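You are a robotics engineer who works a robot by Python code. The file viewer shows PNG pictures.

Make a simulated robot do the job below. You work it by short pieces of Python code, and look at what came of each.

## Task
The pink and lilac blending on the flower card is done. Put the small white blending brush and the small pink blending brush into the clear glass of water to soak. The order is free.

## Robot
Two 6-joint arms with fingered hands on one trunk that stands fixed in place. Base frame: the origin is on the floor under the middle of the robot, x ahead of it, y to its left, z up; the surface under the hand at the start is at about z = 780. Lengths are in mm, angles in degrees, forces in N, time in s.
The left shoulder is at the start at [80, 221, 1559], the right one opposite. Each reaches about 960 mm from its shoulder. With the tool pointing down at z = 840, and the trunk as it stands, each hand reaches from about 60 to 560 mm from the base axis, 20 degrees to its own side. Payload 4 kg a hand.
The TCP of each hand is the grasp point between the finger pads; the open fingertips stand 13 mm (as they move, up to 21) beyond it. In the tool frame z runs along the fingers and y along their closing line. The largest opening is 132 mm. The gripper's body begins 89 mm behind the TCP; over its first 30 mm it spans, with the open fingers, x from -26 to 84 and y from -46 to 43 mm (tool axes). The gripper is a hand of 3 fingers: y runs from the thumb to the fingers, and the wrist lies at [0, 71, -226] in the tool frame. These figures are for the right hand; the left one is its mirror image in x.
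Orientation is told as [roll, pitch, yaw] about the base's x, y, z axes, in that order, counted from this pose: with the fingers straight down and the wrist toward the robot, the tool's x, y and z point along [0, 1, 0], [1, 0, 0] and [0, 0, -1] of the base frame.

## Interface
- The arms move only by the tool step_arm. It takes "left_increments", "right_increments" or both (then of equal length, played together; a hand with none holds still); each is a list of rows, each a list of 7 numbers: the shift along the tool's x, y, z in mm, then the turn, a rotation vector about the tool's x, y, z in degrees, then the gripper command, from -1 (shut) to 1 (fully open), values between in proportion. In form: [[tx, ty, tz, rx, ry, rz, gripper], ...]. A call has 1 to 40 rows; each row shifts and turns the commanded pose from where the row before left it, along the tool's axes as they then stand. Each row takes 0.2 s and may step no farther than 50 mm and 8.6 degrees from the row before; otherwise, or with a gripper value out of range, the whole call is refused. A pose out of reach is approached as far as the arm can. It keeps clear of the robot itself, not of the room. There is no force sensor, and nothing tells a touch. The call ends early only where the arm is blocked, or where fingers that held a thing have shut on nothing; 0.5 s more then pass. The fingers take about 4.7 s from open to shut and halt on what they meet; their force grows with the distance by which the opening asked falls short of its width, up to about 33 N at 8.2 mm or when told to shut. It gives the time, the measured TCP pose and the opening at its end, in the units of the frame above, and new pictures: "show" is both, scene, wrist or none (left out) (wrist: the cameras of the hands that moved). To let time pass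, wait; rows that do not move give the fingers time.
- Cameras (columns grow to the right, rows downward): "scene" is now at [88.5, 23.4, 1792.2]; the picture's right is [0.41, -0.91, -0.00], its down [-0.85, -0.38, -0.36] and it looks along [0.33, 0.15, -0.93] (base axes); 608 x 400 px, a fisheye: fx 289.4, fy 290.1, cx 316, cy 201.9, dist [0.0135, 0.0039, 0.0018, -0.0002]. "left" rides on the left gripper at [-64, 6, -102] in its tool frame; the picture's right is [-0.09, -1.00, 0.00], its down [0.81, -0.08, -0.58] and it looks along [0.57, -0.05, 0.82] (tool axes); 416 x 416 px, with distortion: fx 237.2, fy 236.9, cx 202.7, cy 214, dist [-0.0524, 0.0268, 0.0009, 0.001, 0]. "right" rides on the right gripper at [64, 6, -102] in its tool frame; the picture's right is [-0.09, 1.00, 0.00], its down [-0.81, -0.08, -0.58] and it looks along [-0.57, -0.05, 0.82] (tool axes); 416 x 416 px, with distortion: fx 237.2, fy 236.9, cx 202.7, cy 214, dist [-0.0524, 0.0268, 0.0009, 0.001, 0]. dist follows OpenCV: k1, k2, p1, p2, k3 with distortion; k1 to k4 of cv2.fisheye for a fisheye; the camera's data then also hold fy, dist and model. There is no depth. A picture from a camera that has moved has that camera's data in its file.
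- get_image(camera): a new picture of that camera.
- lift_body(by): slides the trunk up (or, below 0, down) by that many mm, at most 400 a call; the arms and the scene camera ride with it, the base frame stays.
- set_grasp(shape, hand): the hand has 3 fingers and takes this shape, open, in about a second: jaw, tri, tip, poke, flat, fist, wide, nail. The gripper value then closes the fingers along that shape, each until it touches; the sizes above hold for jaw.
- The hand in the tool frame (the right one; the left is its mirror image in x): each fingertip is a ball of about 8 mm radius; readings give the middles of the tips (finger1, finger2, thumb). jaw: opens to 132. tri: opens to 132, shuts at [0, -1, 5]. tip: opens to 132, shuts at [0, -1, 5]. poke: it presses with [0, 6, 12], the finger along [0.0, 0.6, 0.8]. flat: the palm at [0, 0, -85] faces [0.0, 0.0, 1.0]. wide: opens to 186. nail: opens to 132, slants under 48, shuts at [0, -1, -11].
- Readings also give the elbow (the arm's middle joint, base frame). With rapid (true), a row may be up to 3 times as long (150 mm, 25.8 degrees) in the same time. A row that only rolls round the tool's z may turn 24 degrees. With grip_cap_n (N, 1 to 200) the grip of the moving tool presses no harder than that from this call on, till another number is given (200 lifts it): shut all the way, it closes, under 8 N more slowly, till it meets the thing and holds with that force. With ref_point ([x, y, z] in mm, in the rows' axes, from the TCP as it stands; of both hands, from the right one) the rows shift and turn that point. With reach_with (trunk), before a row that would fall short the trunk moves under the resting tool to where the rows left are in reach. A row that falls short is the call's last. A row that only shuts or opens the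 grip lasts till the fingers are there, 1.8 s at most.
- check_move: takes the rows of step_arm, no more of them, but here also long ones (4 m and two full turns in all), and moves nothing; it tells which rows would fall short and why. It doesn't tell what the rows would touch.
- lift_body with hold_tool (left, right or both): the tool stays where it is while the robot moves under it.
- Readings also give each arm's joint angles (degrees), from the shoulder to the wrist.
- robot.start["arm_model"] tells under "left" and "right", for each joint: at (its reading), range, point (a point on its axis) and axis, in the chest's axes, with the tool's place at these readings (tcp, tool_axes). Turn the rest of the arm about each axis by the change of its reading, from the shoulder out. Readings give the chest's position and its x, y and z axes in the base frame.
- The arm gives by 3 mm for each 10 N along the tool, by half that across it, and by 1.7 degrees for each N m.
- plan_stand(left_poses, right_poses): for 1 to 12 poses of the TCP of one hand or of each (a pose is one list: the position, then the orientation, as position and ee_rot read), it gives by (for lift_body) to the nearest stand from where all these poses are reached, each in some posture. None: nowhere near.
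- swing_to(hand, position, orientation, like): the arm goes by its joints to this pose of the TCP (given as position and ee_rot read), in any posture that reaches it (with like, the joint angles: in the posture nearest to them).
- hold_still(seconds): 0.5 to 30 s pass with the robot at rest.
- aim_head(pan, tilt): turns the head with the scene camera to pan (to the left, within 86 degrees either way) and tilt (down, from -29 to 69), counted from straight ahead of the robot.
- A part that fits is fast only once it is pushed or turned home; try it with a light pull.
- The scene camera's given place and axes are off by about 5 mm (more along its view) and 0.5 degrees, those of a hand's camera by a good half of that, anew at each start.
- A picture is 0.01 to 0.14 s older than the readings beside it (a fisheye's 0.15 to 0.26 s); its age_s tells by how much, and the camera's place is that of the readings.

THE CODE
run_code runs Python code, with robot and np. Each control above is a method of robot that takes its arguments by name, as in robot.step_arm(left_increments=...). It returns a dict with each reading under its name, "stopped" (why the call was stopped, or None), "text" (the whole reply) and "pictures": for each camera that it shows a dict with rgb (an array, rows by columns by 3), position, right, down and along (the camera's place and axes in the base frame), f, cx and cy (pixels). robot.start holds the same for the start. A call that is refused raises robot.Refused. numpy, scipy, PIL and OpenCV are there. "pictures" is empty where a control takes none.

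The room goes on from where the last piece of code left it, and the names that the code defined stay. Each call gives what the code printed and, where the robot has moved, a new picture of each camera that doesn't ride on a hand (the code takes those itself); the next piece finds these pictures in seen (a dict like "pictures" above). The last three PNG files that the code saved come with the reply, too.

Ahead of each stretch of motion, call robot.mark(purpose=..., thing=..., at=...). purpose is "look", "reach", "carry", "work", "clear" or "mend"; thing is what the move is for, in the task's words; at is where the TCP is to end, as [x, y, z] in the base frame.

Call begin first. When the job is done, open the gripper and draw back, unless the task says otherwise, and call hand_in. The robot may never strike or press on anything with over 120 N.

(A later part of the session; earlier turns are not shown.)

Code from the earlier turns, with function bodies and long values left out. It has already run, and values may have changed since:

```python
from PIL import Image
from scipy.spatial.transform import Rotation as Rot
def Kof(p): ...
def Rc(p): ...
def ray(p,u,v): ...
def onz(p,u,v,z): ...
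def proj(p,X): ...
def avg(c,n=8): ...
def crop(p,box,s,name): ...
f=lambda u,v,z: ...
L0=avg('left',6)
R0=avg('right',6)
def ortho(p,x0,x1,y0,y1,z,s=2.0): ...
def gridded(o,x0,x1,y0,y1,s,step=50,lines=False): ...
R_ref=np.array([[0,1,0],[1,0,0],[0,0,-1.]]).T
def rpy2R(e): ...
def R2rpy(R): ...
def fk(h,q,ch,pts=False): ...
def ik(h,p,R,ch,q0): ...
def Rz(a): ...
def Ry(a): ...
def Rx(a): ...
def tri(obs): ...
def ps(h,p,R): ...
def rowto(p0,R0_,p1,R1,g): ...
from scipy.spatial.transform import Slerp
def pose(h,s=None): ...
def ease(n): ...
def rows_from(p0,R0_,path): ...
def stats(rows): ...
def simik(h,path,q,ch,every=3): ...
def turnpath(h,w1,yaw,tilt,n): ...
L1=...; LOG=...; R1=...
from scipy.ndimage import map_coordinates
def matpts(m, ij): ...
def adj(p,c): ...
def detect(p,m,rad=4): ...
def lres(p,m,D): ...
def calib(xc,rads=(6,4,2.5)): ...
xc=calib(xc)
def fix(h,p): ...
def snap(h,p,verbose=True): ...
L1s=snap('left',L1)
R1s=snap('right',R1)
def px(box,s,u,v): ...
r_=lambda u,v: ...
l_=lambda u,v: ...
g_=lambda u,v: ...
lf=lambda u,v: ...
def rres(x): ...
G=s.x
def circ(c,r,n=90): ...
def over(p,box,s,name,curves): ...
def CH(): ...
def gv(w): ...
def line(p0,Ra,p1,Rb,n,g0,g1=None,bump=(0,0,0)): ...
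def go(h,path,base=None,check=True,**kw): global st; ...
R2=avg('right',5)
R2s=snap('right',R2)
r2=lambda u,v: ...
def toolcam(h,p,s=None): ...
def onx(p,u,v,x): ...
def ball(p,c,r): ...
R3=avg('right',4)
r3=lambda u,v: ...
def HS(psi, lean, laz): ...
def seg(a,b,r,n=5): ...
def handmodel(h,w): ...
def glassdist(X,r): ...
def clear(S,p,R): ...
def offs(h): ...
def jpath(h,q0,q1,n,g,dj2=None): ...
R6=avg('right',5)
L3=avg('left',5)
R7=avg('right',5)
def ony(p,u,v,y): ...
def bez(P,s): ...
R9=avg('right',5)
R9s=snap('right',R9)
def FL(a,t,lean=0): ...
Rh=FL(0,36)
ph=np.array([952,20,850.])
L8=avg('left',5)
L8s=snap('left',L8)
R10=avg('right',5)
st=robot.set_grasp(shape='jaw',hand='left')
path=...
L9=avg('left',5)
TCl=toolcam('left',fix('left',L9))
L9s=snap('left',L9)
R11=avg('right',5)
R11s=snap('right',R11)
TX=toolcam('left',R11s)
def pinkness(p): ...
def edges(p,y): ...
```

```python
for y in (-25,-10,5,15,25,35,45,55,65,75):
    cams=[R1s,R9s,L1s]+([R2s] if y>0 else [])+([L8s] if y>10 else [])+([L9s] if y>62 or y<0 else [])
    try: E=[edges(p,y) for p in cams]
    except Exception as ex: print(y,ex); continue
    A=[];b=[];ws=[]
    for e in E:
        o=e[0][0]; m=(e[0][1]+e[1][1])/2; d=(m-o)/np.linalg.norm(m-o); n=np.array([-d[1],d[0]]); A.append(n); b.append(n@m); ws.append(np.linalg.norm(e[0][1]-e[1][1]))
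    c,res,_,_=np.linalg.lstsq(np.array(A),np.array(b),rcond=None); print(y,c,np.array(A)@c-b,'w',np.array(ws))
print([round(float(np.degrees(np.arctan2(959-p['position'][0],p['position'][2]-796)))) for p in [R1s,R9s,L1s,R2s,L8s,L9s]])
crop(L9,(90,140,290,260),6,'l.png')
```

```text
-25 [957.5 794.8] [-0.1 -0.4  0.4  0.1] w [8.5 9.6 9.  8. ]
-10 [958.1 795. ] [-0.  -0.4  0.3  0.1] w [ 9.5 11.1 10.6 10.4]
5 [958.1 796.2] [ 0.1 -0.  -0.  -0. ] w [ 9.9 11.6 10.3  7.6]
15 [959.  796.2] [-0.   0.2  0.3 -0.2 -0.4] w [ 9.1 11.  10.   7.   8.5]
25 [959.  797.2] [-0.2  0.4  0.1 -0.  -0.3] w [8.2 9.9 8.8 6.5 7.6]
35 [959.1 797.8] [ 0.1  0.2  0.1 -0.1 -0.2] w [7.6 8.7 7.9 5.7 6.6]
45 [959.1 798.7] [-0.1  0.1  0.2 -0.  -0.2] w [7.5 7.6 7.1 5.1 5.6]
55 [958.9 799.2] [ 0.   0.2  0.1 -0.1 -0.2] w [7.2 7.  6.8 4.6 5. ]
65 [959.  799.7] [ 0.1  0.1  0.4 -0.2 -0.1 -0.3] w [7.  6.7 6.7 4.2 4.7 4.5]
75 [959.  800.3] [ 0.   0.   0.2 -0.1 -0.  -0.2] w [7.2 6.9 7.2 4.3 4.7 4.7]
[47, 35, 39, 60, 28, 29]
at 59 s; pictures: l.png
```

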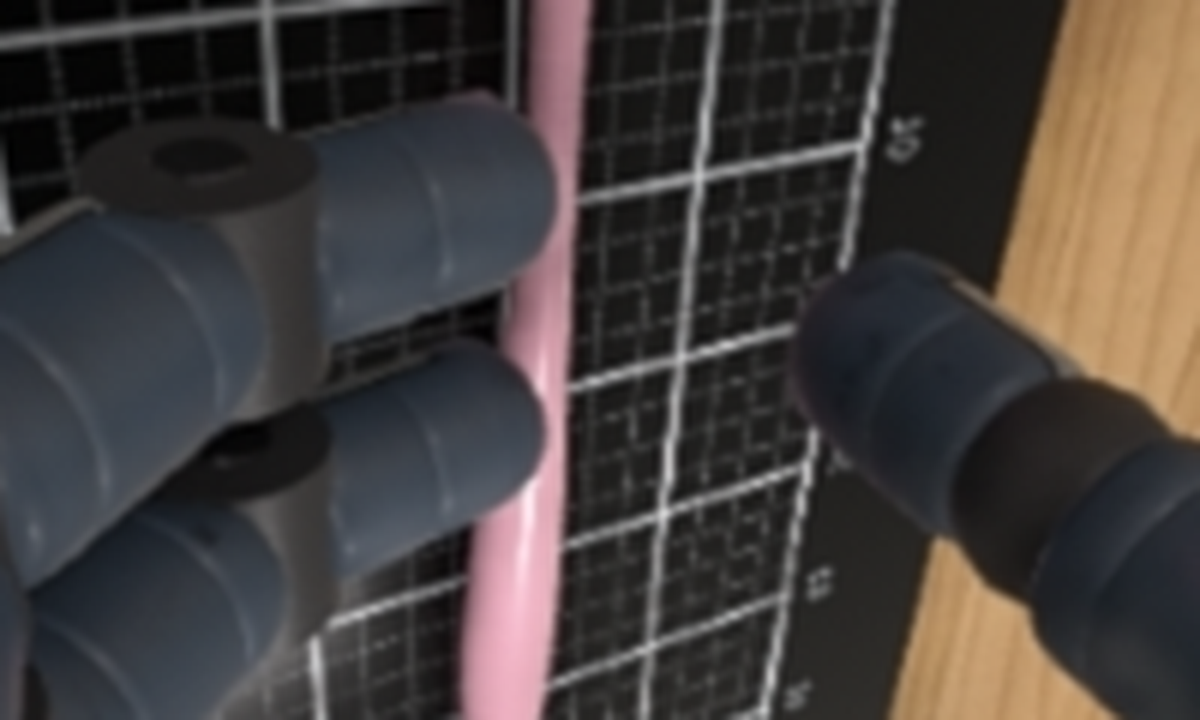

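```python
def campose(h,raw,sn):
    tc=toolcam(h,fix(h,raw)); R=Rc(sn)@Rc(tc).T; return sn['position']-R@tc['position'],R
pc,Rc_=campose('left',L9,L9s); dpos=pc-pose('left')[0]; print('cam-derived minus reading',dpos)
Rn=FL(0,31.5,3.5); fT=np.array([0,12.9,4.9])
pN=np.array([945.3,38,796.6])-Rn@fT-dpos; print(pN)
p0,Ra=pose('left'); sl=Slerp([0,1],Rot.from_matrix([Ra,Rn]))
path=[(bez([p0,pN+[-2,3,22],pN+[-1,0,10],pN],s),sl(min(1,s*1.3)).as_matrix(),gv(10)) for s in ease(11)]
simik('left',path,st['left_joint angles'],CH(),5)
robot.mark(purpose="reach",thing="small pink blending brush",at=[float(v) for v in pN])
go('left',path)
L10=avg('left',6); L10s=snap('left',L10); pc,Rc_=campose('left',L10,L10s); print(pc-pose('left')[0],np.array(st['left_fingertips'])@Rc_.T+pc)
crop(L10,(100,40,310,320),4,'l.png')
R12=avg('right',6); crop(R12,(10,120,130,220),9,'r.png')
```

```text
cam-derived minus reading [-0.8  0.7  0. ]
[954.6  36.6 807.5]
0 [952.5  57.  831.8] [ -13.2   73.4   36.5  -19.8  -39.1 -160.6] 0.0
5 [953.3  39.3 820.7] [ -15.1   77.    27.7  -26.   -36.3 -156.2] 0.0
10 [954.6  36.6 807.5] [ -15.4   78.5   22.5  -29.3  -33.7 -153.3] 0.0
(11, np.float64(4.8), np.float64(0.7)) stopped None 
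 pos [954.8  36.5 806.4] err [ 0.2 -0.1 -1.1] rot err [-0.3 -0.2  0. ] 
 width 9.6 tips [[-11.2, 12.9, 4.8], [11.9, 12.7, 5.5], [-0.3, -13.6, 3.8]] 
 q [-15.5, 79.4, 0.0, 20.7, -30.3, -32.6, -151.8] chest [5.0, -2.0, 973.9]
snap 125 0.05 [ 0.2  2.2 -1.1] [-0.17, 0.14, -0.05]
[ 0.4  1.9 -0.8] [[946.8  50.2 795.4]
 [947.3  27.1 793.7]
 [968.8  38.5 809.6]]
at 62 s; pictures: scene, l.png, r.png
```

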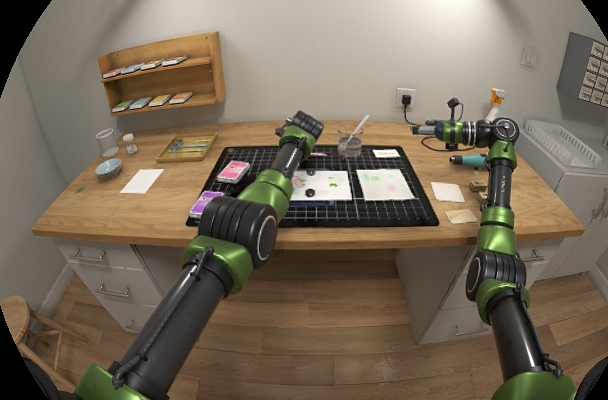

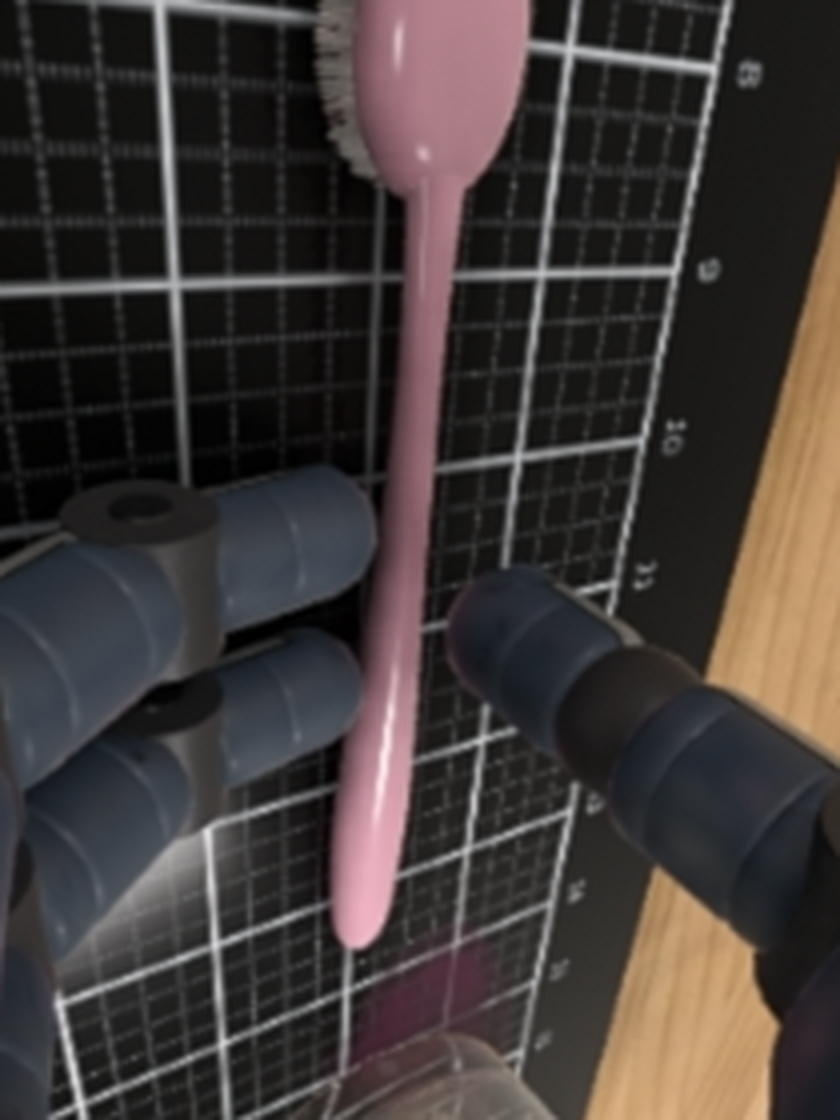

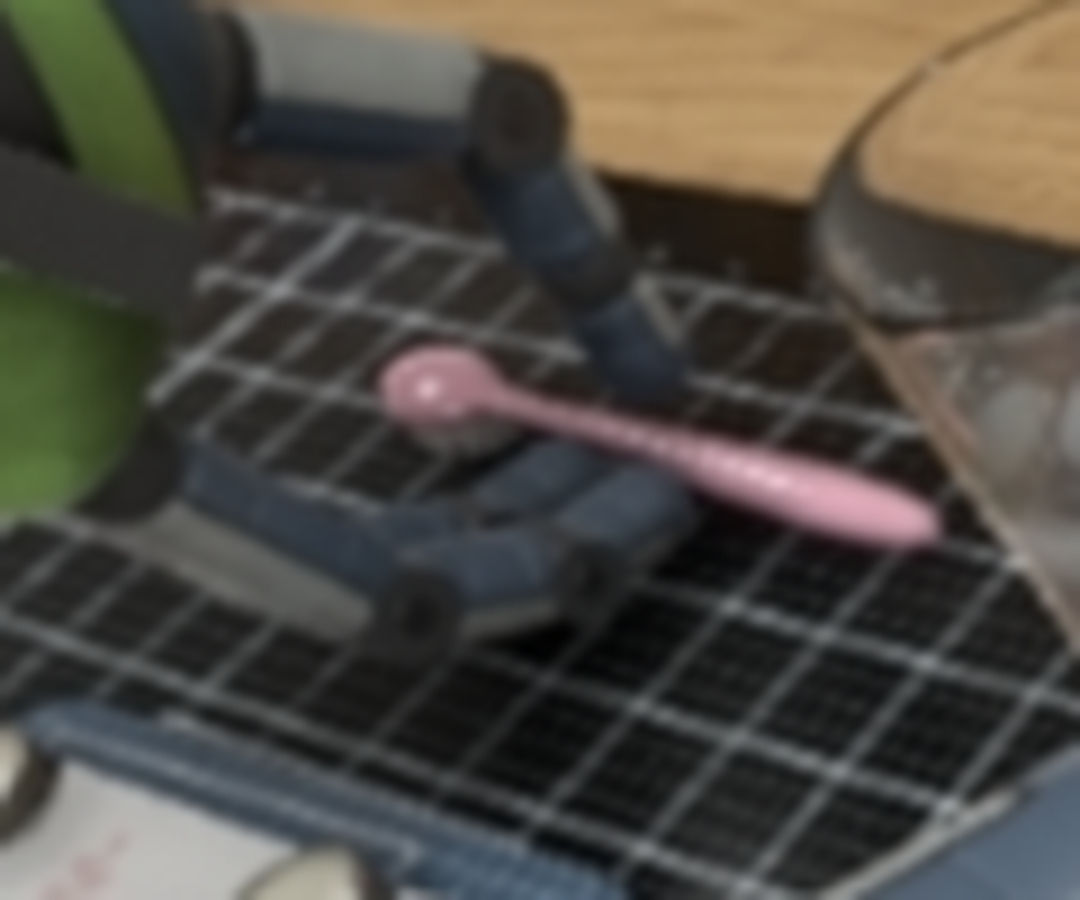

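```python
p,R=pose('left')
go('left',[(p+np.array([0.2,0,-1.3])*s,R,-1) for s in (.3,.65,1,1,1)],grip_cap_n=4,check=False)
L11=avg('left',6); L11s=snap('left',L11); pc,Rc_=campose('left',L11,L11s); print(st['clock'],pc-pose('left')[0],np.array(st['left_fingertips'])@Rc_.T+pc)
crop(L11,(100,40,310,320),4,'l.png')
R13=avg('right',6); crop(R13,(10,120,130,220),9,'r.png')
```

```text
(5, np.float64(0.5), np.float64(0.0)) stopped None 
 pos [954.7  36.6 806. ] err [-0.3  0.1  0.9] rot err [0. 0. 0.] 
 width 0.5 tips [[-12.0, 4.6, 5.7], [11.6, 4.1, 4.5], [0.1, -5.9, 3.1]] 
 q [-15.5, 79.4, 0.0, 20.5, -30.3, -32.5, -151.7] chest [4.7, -2.1, 973.9]
snap 121 0.04 [ 0.2  2.2 -1. ] [-0.18, 0.15, -0.05]
63.5 [ 0.4  1.9 -0.7] [[954.2  50.9 798.7]
 [954.   27.3 798.7]
 [961.7  38.4 805.8]]
at 64 s; pictures: scene, l.png, r.png
```

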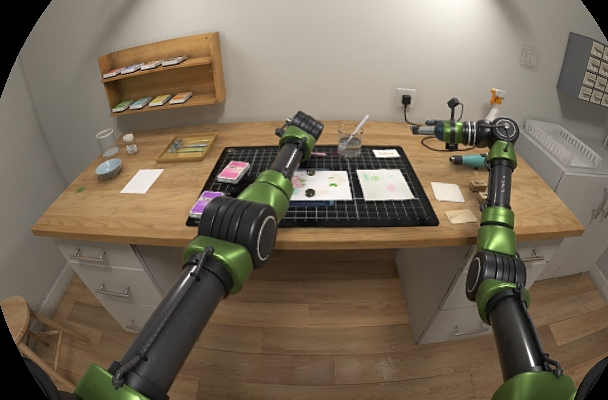

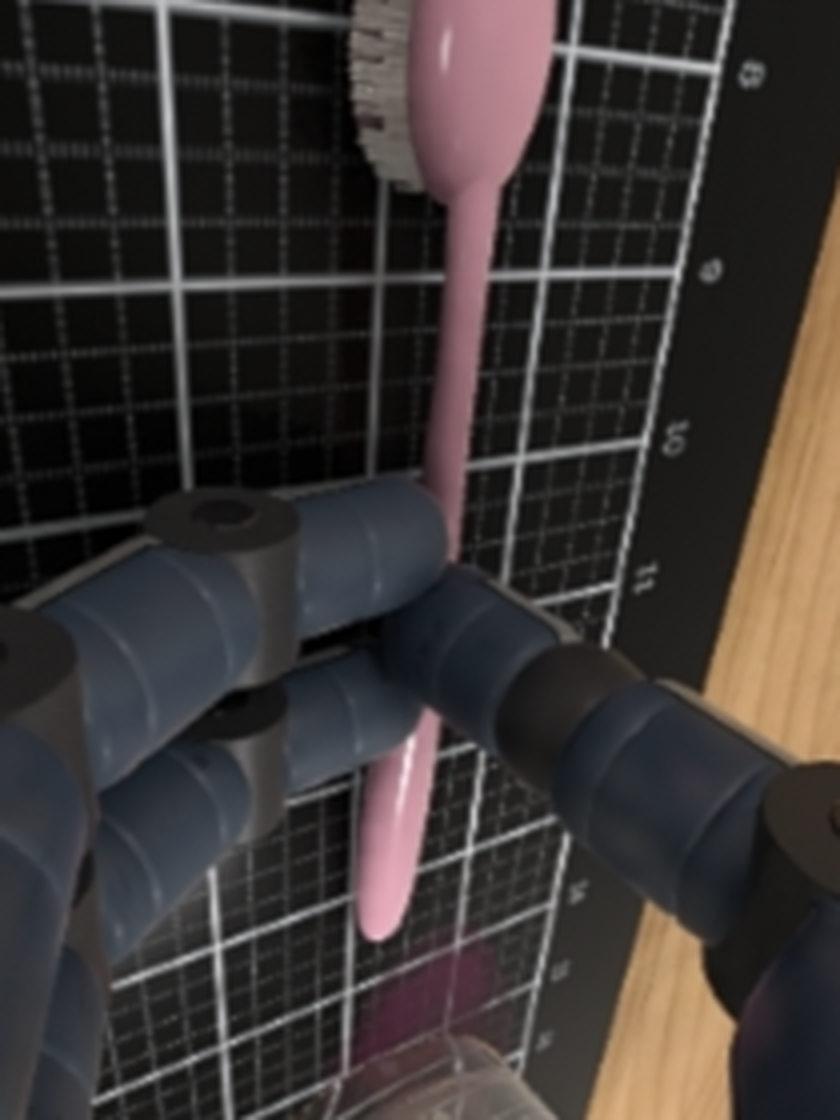

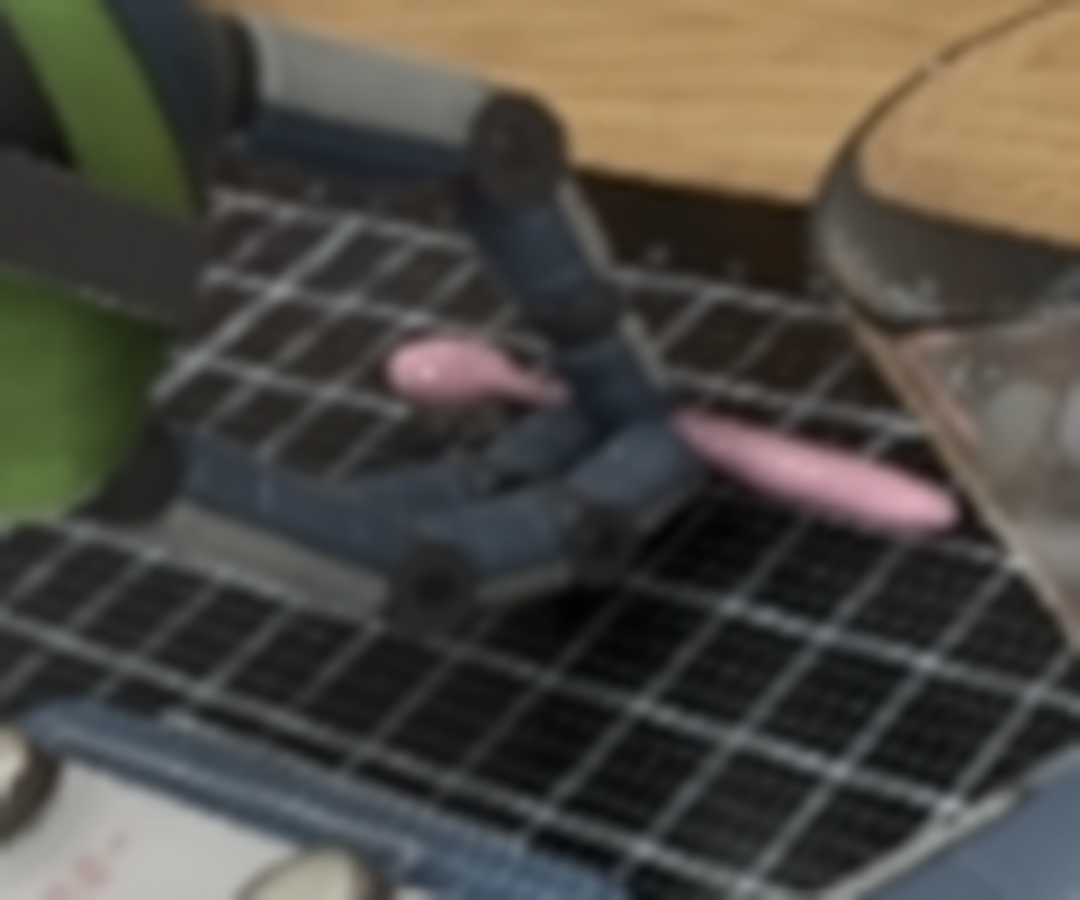

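```python
xc_old=xc.copy()
VIEWS=[('left',L0),('right',R0),('left',L1),('right',R1),('right',R2),('right',R3),('right',R6),('right',R7),('right',R9),('left',L3),('left',L8),('left',L9),('left',L10)]
xc=calib(xc,(4,2.5,2.5))
for h,p_ in VIEWS: print(h,end=' '); snap(h,p_)
L11s=snap('left',L11); R13s=snap('right',R13); R12s=snap('right',R12); L10s=snap('left',L10)
TCl=toolcam('left',fix('left',L11)); print(TCl['position'])
pc,Rc_=campose('left',L11,L11s); tips=np.array(st['left_fingertips'])@Rc_.T+pc; print(pc-pose('left')[0],tips)
over(TCl,(140,130,280,260),8,'l.png',[ball(TCl,c,8) for c in st['left_fingertips']])
tips10=np.array(LOG[-2]['left_fingertips'])@Rc_.T+pc+[0,0,.4]
over(R12s,(50,135,120,200),15,'r.png',[ball(R12s,c,8) for c in tips10])
over(R13s,(50,135,120,200),15,'s.png',[ball(R13s,c,8) for c in tips])
l11=lambda u,v:(L11s,*px((100,40),4,u,v)); r13=lambda u,v:(R13s,*px((10,120),9,u,v))
l10=lambda u,v:(L10s,*px((100,40),4,u,v)); r12=lambda u,v:(R12s,*px((10,120),9,u,v))
print('before: neck',tri([l10(436,187),r12(505,398)]),'end',tri([l10(356,940),r12(932,524)]))
print('now: neck',tri([l11(474,195),r13(515,381)]),'end',tri([l11(378,932),r13(947,513)]))
```

```text
[70, 60, 307, 366, 201, 97, 46, 44, 208, 322, 155, 147, 117] [0.4, 0.38, 0.42, 0.11, 0.14, 0.18, 0.35, 1.12, 0.19, 0.37, 0.57, 0.94, 0.3] [655.63, 11.81, 786.68, 0.02, -0.89, -0.71, 2.78, -0.13, 0.38, 0.03, 0.1, -1.12, 2.88, -0.25, 0.02, -0.16]
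left snap 71 0.06 [-0.9  0.7  2.5] [0.09, -0.05, 0.04]
right snap 60 0.06 [-0.2 -0.3  0.9] [-0.0, -0.06, 0.0]
left snap 334 0.05 [ 0.5 -0.6  1.5] [0.24, -0.24, 0.05]
right snap 379 0.04 [ 0.  -0.   0.4] [0.0, 0.02, -0.04]
right snap 221 0.05 [ 0.1 -0.2  0. ] [0.01, 0.0, -0.01]
right snap 108 0.05 [0.1 0.1 0. ] [0.08, 0.05, 0.01]
right snap 47 0.08 [-0.1 -0.9 -0. ] [-0.08, -0.11, 0.16]
right snap 44 0.04 [ 0.1 -0.7 -0.5] [-0.17, 0.1, 0.05]
right snap 215 0.06 [-0.2  0.2  0.9] [-0.02, 0.09, 0.07]
left snap 335 0.05 [ 1.4 -0.2  1.3] [0.17, -0.06, 0.02]
left snap 159 0.05 [ 0.5 -0.1  1.5] [0.25, -0.12, 0.02]
left snap 166 0.04 [-1.1 -0.8  1.5] [0.2, -0.19, -0.0]
left snap 126 0.05 [0.1 0.3 0.5] [0.15, -0.13, -0.05]
snap 122 0.04 [0.1 0.3 0.6] [0.14, -0.12, -0.04]
snap 156 0.07 [-0.2  0.2  0.9] [-0.03, 0.09, 0.08]
snap 163 0.07 [-0.2  0.3  0.9] [-0.05, 0.09, 0.07]
snap 126 0.05 [0.1 0.3 0.5] [0.15, -0.13, -0.05]
[ -61.2    5.4 -100. ]
[-0.1  0.5  0.3] [[953.6  49.5 799.8]
 [953.5  25.9 799.7]
 [961.2  37.  806.8]]
before: neck (array([962.9,  86.1, 795.3]), [array([1.1, 0.1]), array([-0.1,  0.3])]) end (array([960.5, -33.9, 790.8]), [array([1. , 0.1]), array([-0.1,  0.4])])
now: neck (array([966.6,  85.6, 796.8]), [array([1.1, 0.1]), array([-0.1,  0.3])]) end (array([964.5, -34.1, 790.3]), [array([0.4, 0. ]), array([-0. ,  0.2])])
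at 64 s; pictures: l.png, r.png, s.png
```

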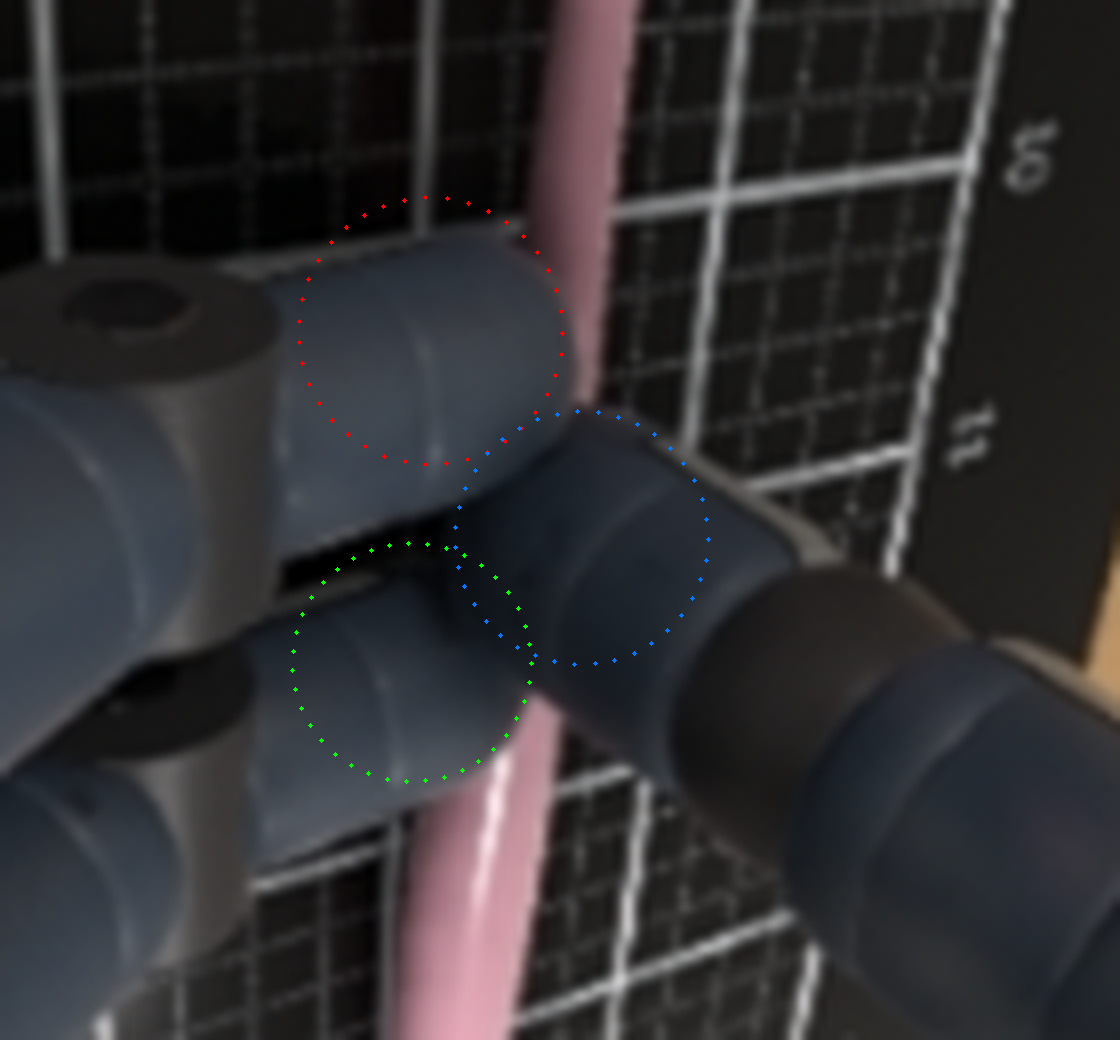

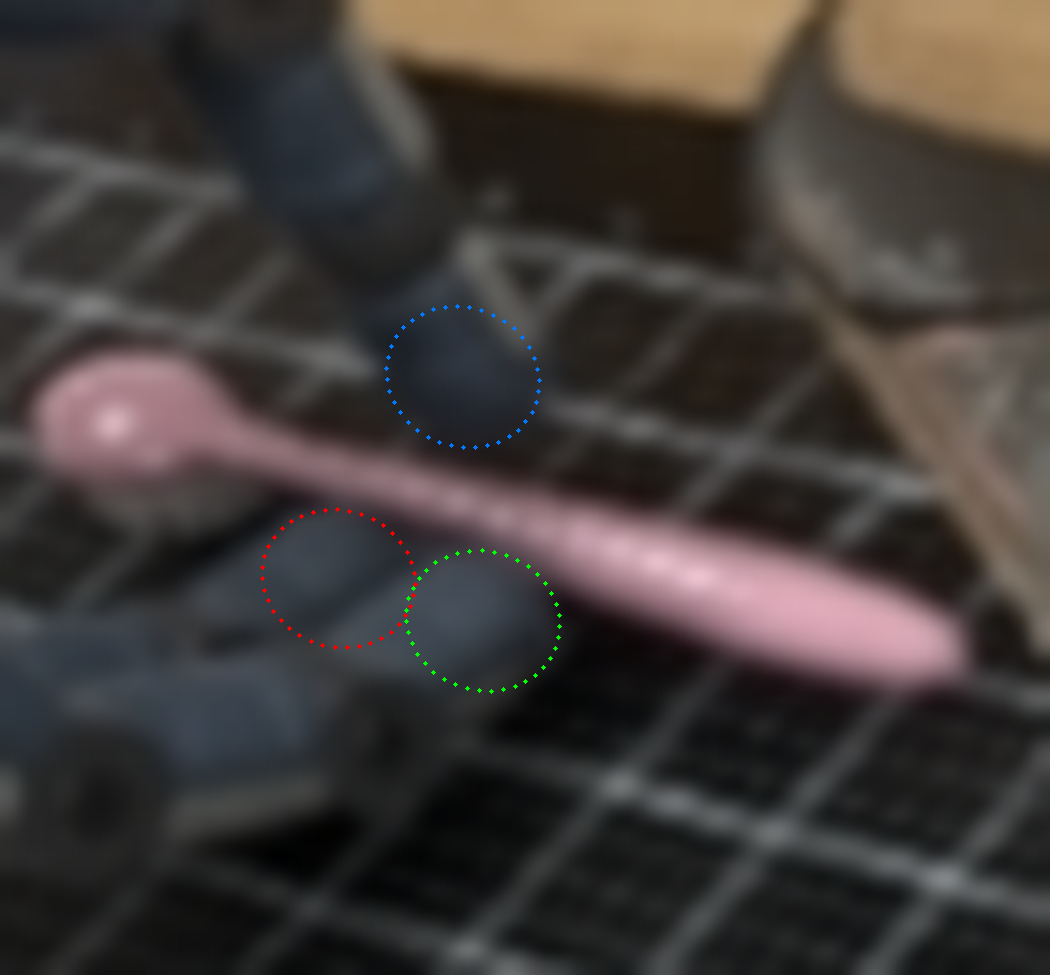

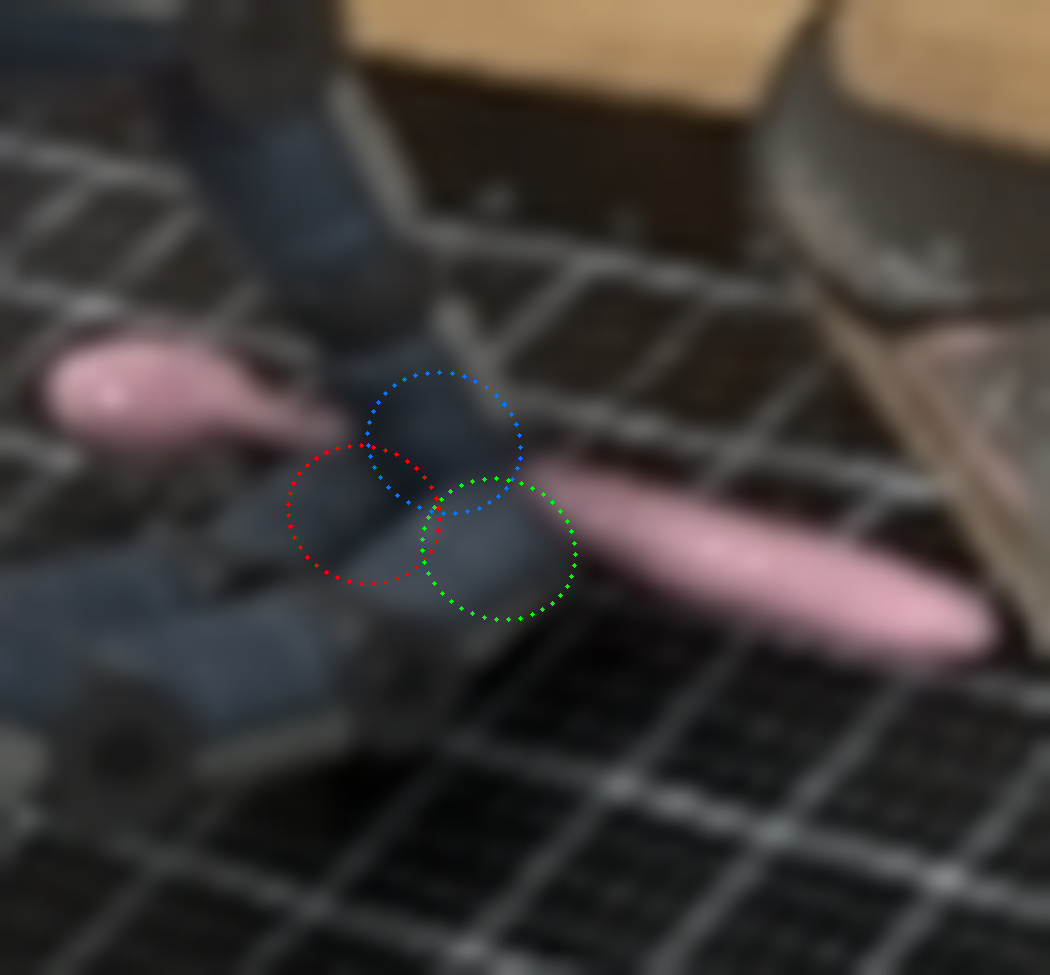

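```python
ZM=xc[2]; G[2]-=1.1
p0,Ra=pose('left'); f0=p0+Ra@np.array([0,4.4,5]); n=25; path=[]
for i in range(n):
    t=(i+1)/n; w=min(132,4+132*(i/(n-2))); wact=max(-6,min(132,-7+140*t)); s=t*t*(3-2*t)
    R=FL(3*s,31.5+(60-31.5)*(1-(1-s)**1.15),3.5-1.5*s)
    f=bez([f0,f0+[-14,0,14],f0+[-10,3,36],[972,44,ZM+40],[980,44,ZM+27]],t)
    path.append((f-R@np.array([0,8+wact/2,5]),R,gv(w)))
simik('left',path,st['left_joint angles'],CH(),2)
robot.mark(purpose="mend",thing="small pink blending brush",at=[float(v) for v in path[-1][0]])
go('left',path)
L12=avg('left',6); L12s=snap('left',L12); pc,Rc_=campose('left',L12,L12s); print(pc-pose('left')[0],np.array(st['left_fingertips'])@Rc_.T+pc)
crop(L12,(0,0,416,416),2.5,'l.png')
R14=avg('right',6); crop(R14,(0,100,140,230),8,'r.png')
```

```text
0 [955.1  36.5 809.8] [ -15.4   78.9   21.9  -29.5  -33.4 -153. ] 0.0
2 [956.6  36.6 817.8] [ -15.5   78.    24.5  -29.4  -33.9 -153.5] 0.0
4 [959.1  36.8 826.1] [ -15.5   76.4   28.1  -29.9  -33.9 -153.5] 0.0
6 [962.6  37.3 834.5] [ -15.5   74.8   31.5  -31.2  -33.  -152.6] 0.0
8 [966.9  37.9 842.9] [ -15.6   73.2   34.2  -33.6  -31.3 -150.7] 0.0
10 [971.8  38.7 850.9] [ -15.6   72.    36.   -37.2  -28.9 -147.6] 0.0
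12 [977.2  39.6 858.2] [ -15.6   71.1   36.8  -42.3  -26.2 -142.9] 0.0
14 [982.9  40.5 864.7] [ -15.6   70.8   36.5  -49.1  -23.3 -136.3] 0.0
16 [988.8  41.3 870.2] [ -15.5   71.    35.   -58.2  -20.8 -127.4] 0.0
18 [995.   42.1 874.5] [ -15.4   71.9   32.2  -69.4  -18.8 -116.1] 0.0
20 [1001.1   42.8  877.6] [ -15.3   73.7   27.7  -82.7  -17.7 -102.5] 0.0
22 [1007.2   43.2  879.6] [-15.2  77.4  19.7 -99.6 -17.8 -85. ] 0.0
24 [1012.7   43.4  880.2] [ -15.    80.8   12.5 -112.6  -18.6  -71.4] 3.2
NOT RUN: left hand would fall short: row 24 (row 24: the arm is stretched; short by 3.0 mm and 0.0 degrees; no clear posture reaches the last pose from here; with reach_with the robot looks for a place from which the rows are in reach)
left fingertips at the last pose, as now bent (base frame): [[1015.0, 55.0, 874.0], [1015.0, 31.0, 874.0], [1019.0, 43.0, 884.0]]
snap 124 0.04 [0.1 0.3 0.6] [0.14, -0.12, -0.04]
[-0.1  0.5  0.3] [[953.6  49.5 799.8]
 [953.5  25.9 799.7]
 [961.2  37.  806.8]]
at 64 s; pictures: scene, l.png, r.png
```

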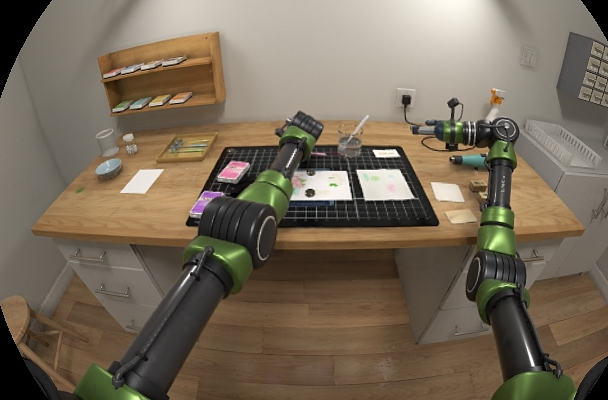

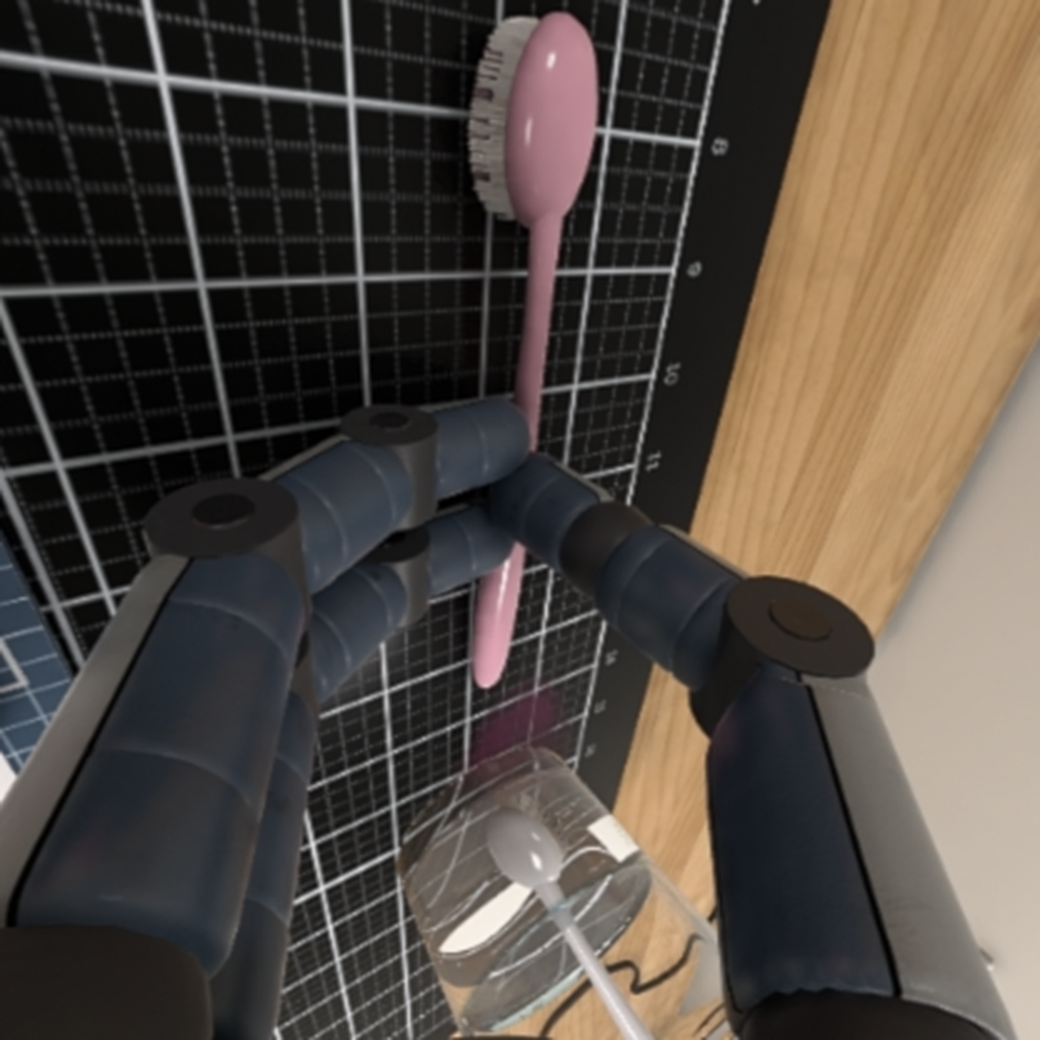

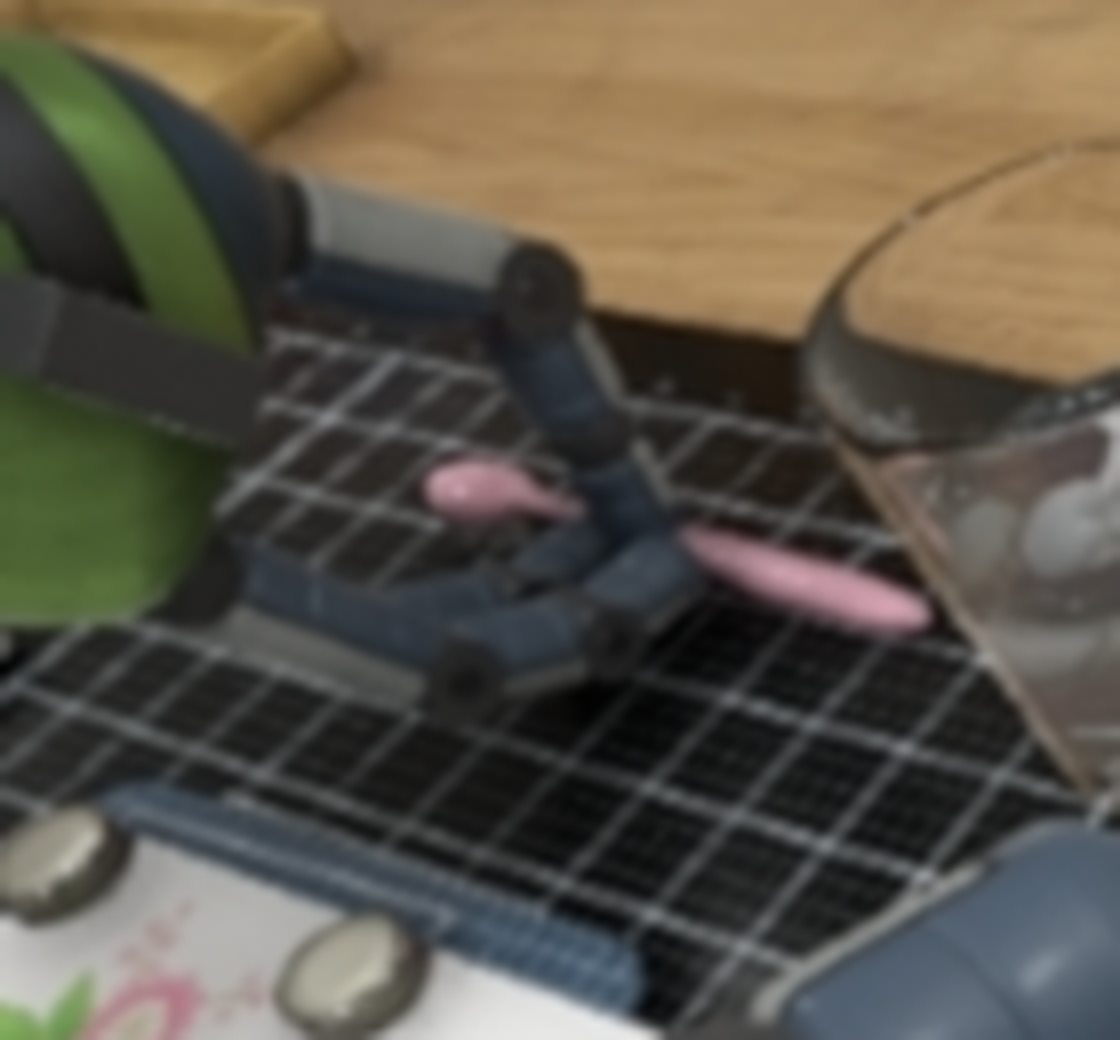

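```python
p0,Ra=pose('left'); robot.mark(purpose="work",thing="small pink blending brush",at=[894,66,806])
go('left',line(p0,Ra,p0+[-12,6,0],Ra,4,-1))
L12=avg('left',6); L12s=snap('left',L12)
crop(L12,(0,0,416,416),2.5,'l.png')
R14=avg('right',6); crop(R14,(0,100,140,230),8,'r.png')
```

```text
(4, np.float64(4.6), np.float64(0.0)) stopped None 
 pos [941.3  42.4 807.9] err [-1.4 -0.2  1.9] rot err [-0.1 -0.3 -0.1] 
 width 0.5 tips [[-11.7, 4.2, 3.5], [11.6, 4.1, 4.5], [0.1, -5.9, 3.1]] 
 q [-15.3, 71.4, 0.0, 37.4, -24.6, -40.0, -158.7] chest [3.8, -1.0, 975.1]
snap 153 0.04 [ 0.4 -1.1  1.4] [0.28, -0.17, -0.04]
at 65 s; pictures: scene, l.png, r.png
```

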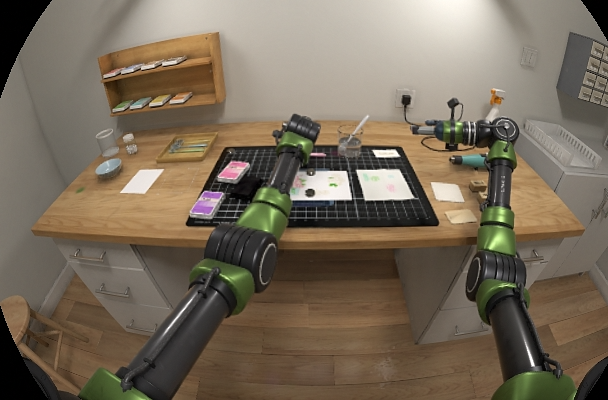

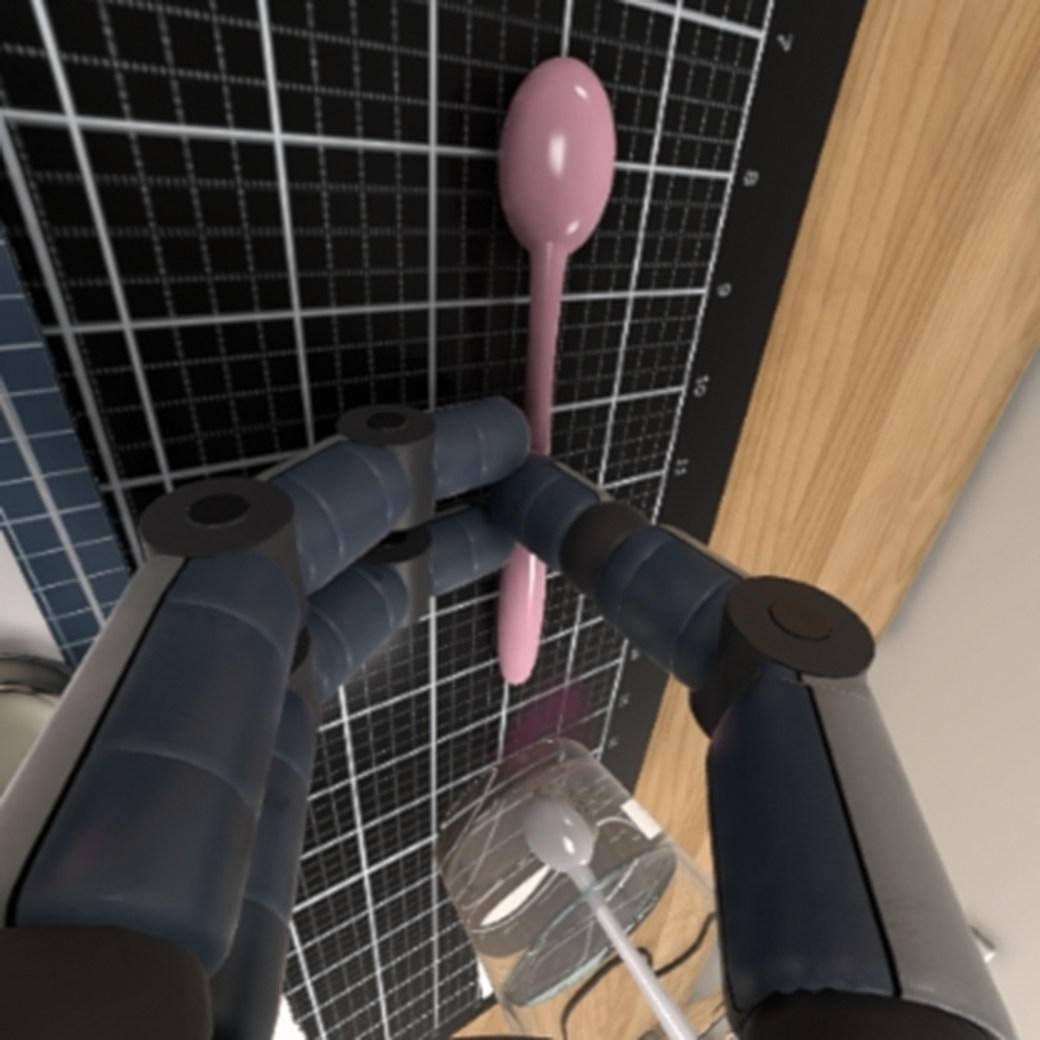

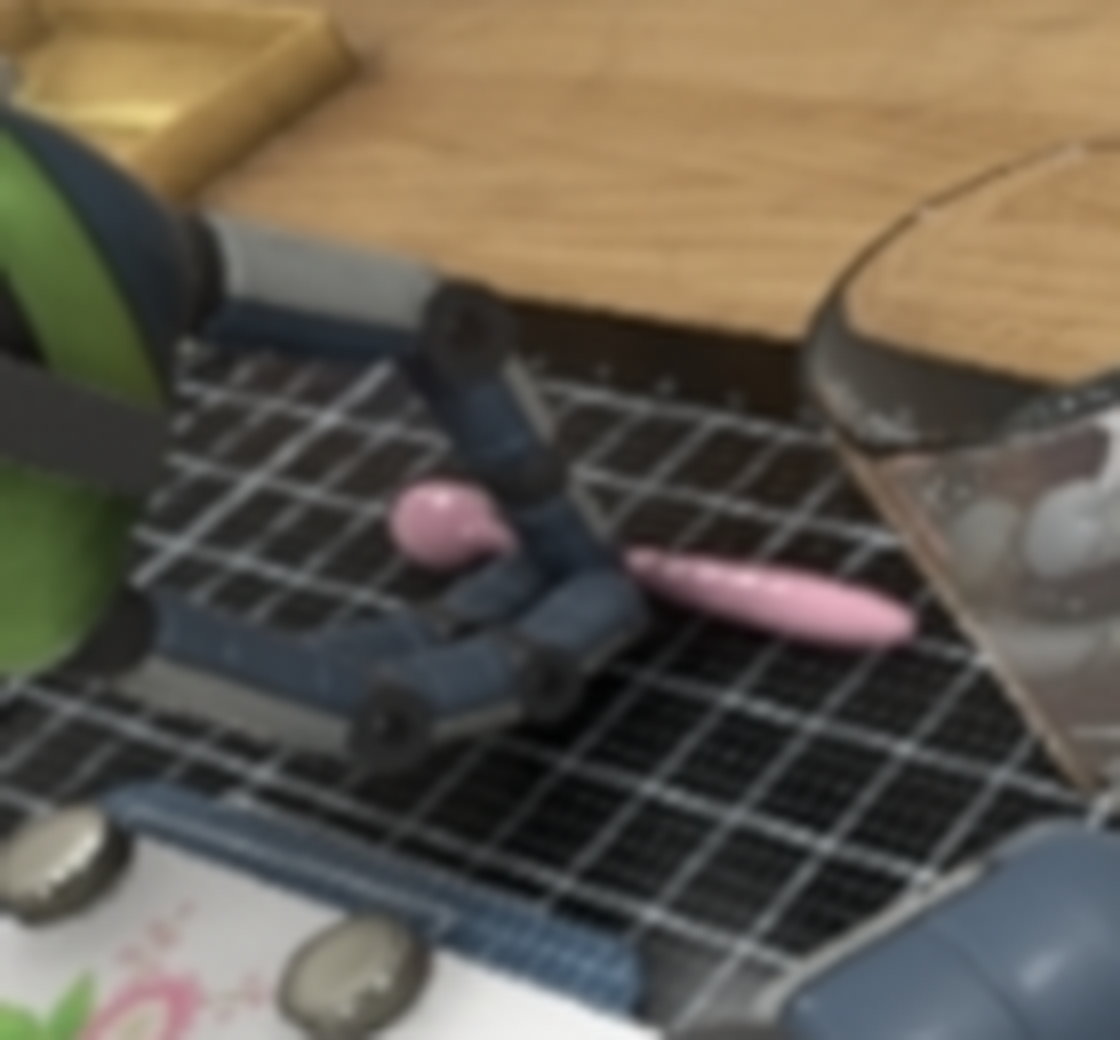

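```python
L13=avg('left',6); L13s=snap('left',L13); R15=avg('right',6); R15s=snap('right',R15)
print(np.abs(L13['rgb'].astype(int)-L12['rgb']).max())
crop(L13,(130,10,300,290),4,'l.png'); crop(R15,(40,140,125,195),13,'r.png')
a=np.vstack([np.array(Image.fromarray(p_['rgb']).crop((40,150,125,190)).resize((850,400),Image.LANCZOS)) for p_ in (R9,R13,R15)]); Image.fromarray(a).save('s.png')
pc,Rc_=campose('left',L13,L13s); print(pc-pose('left')[0],np.array(st['left_fingertips'])@Rc_.T+pc)
```

```text
snap 154 0.04 [ 0.4 -1.1  1.4] [0.28, -0.17, -0.04]
snap 155 0.06 [-0.3  0.3  0.9] [-0.02, 0.1, 0.08]
5
[ 0.2 -0.7  0.9] [[939.8  53.7 804.3]
 [940.4  30.5 802.2]
 [948.2  41.6 809.3]]
at 65 s; pictures: l.png, r.png, s.png
```

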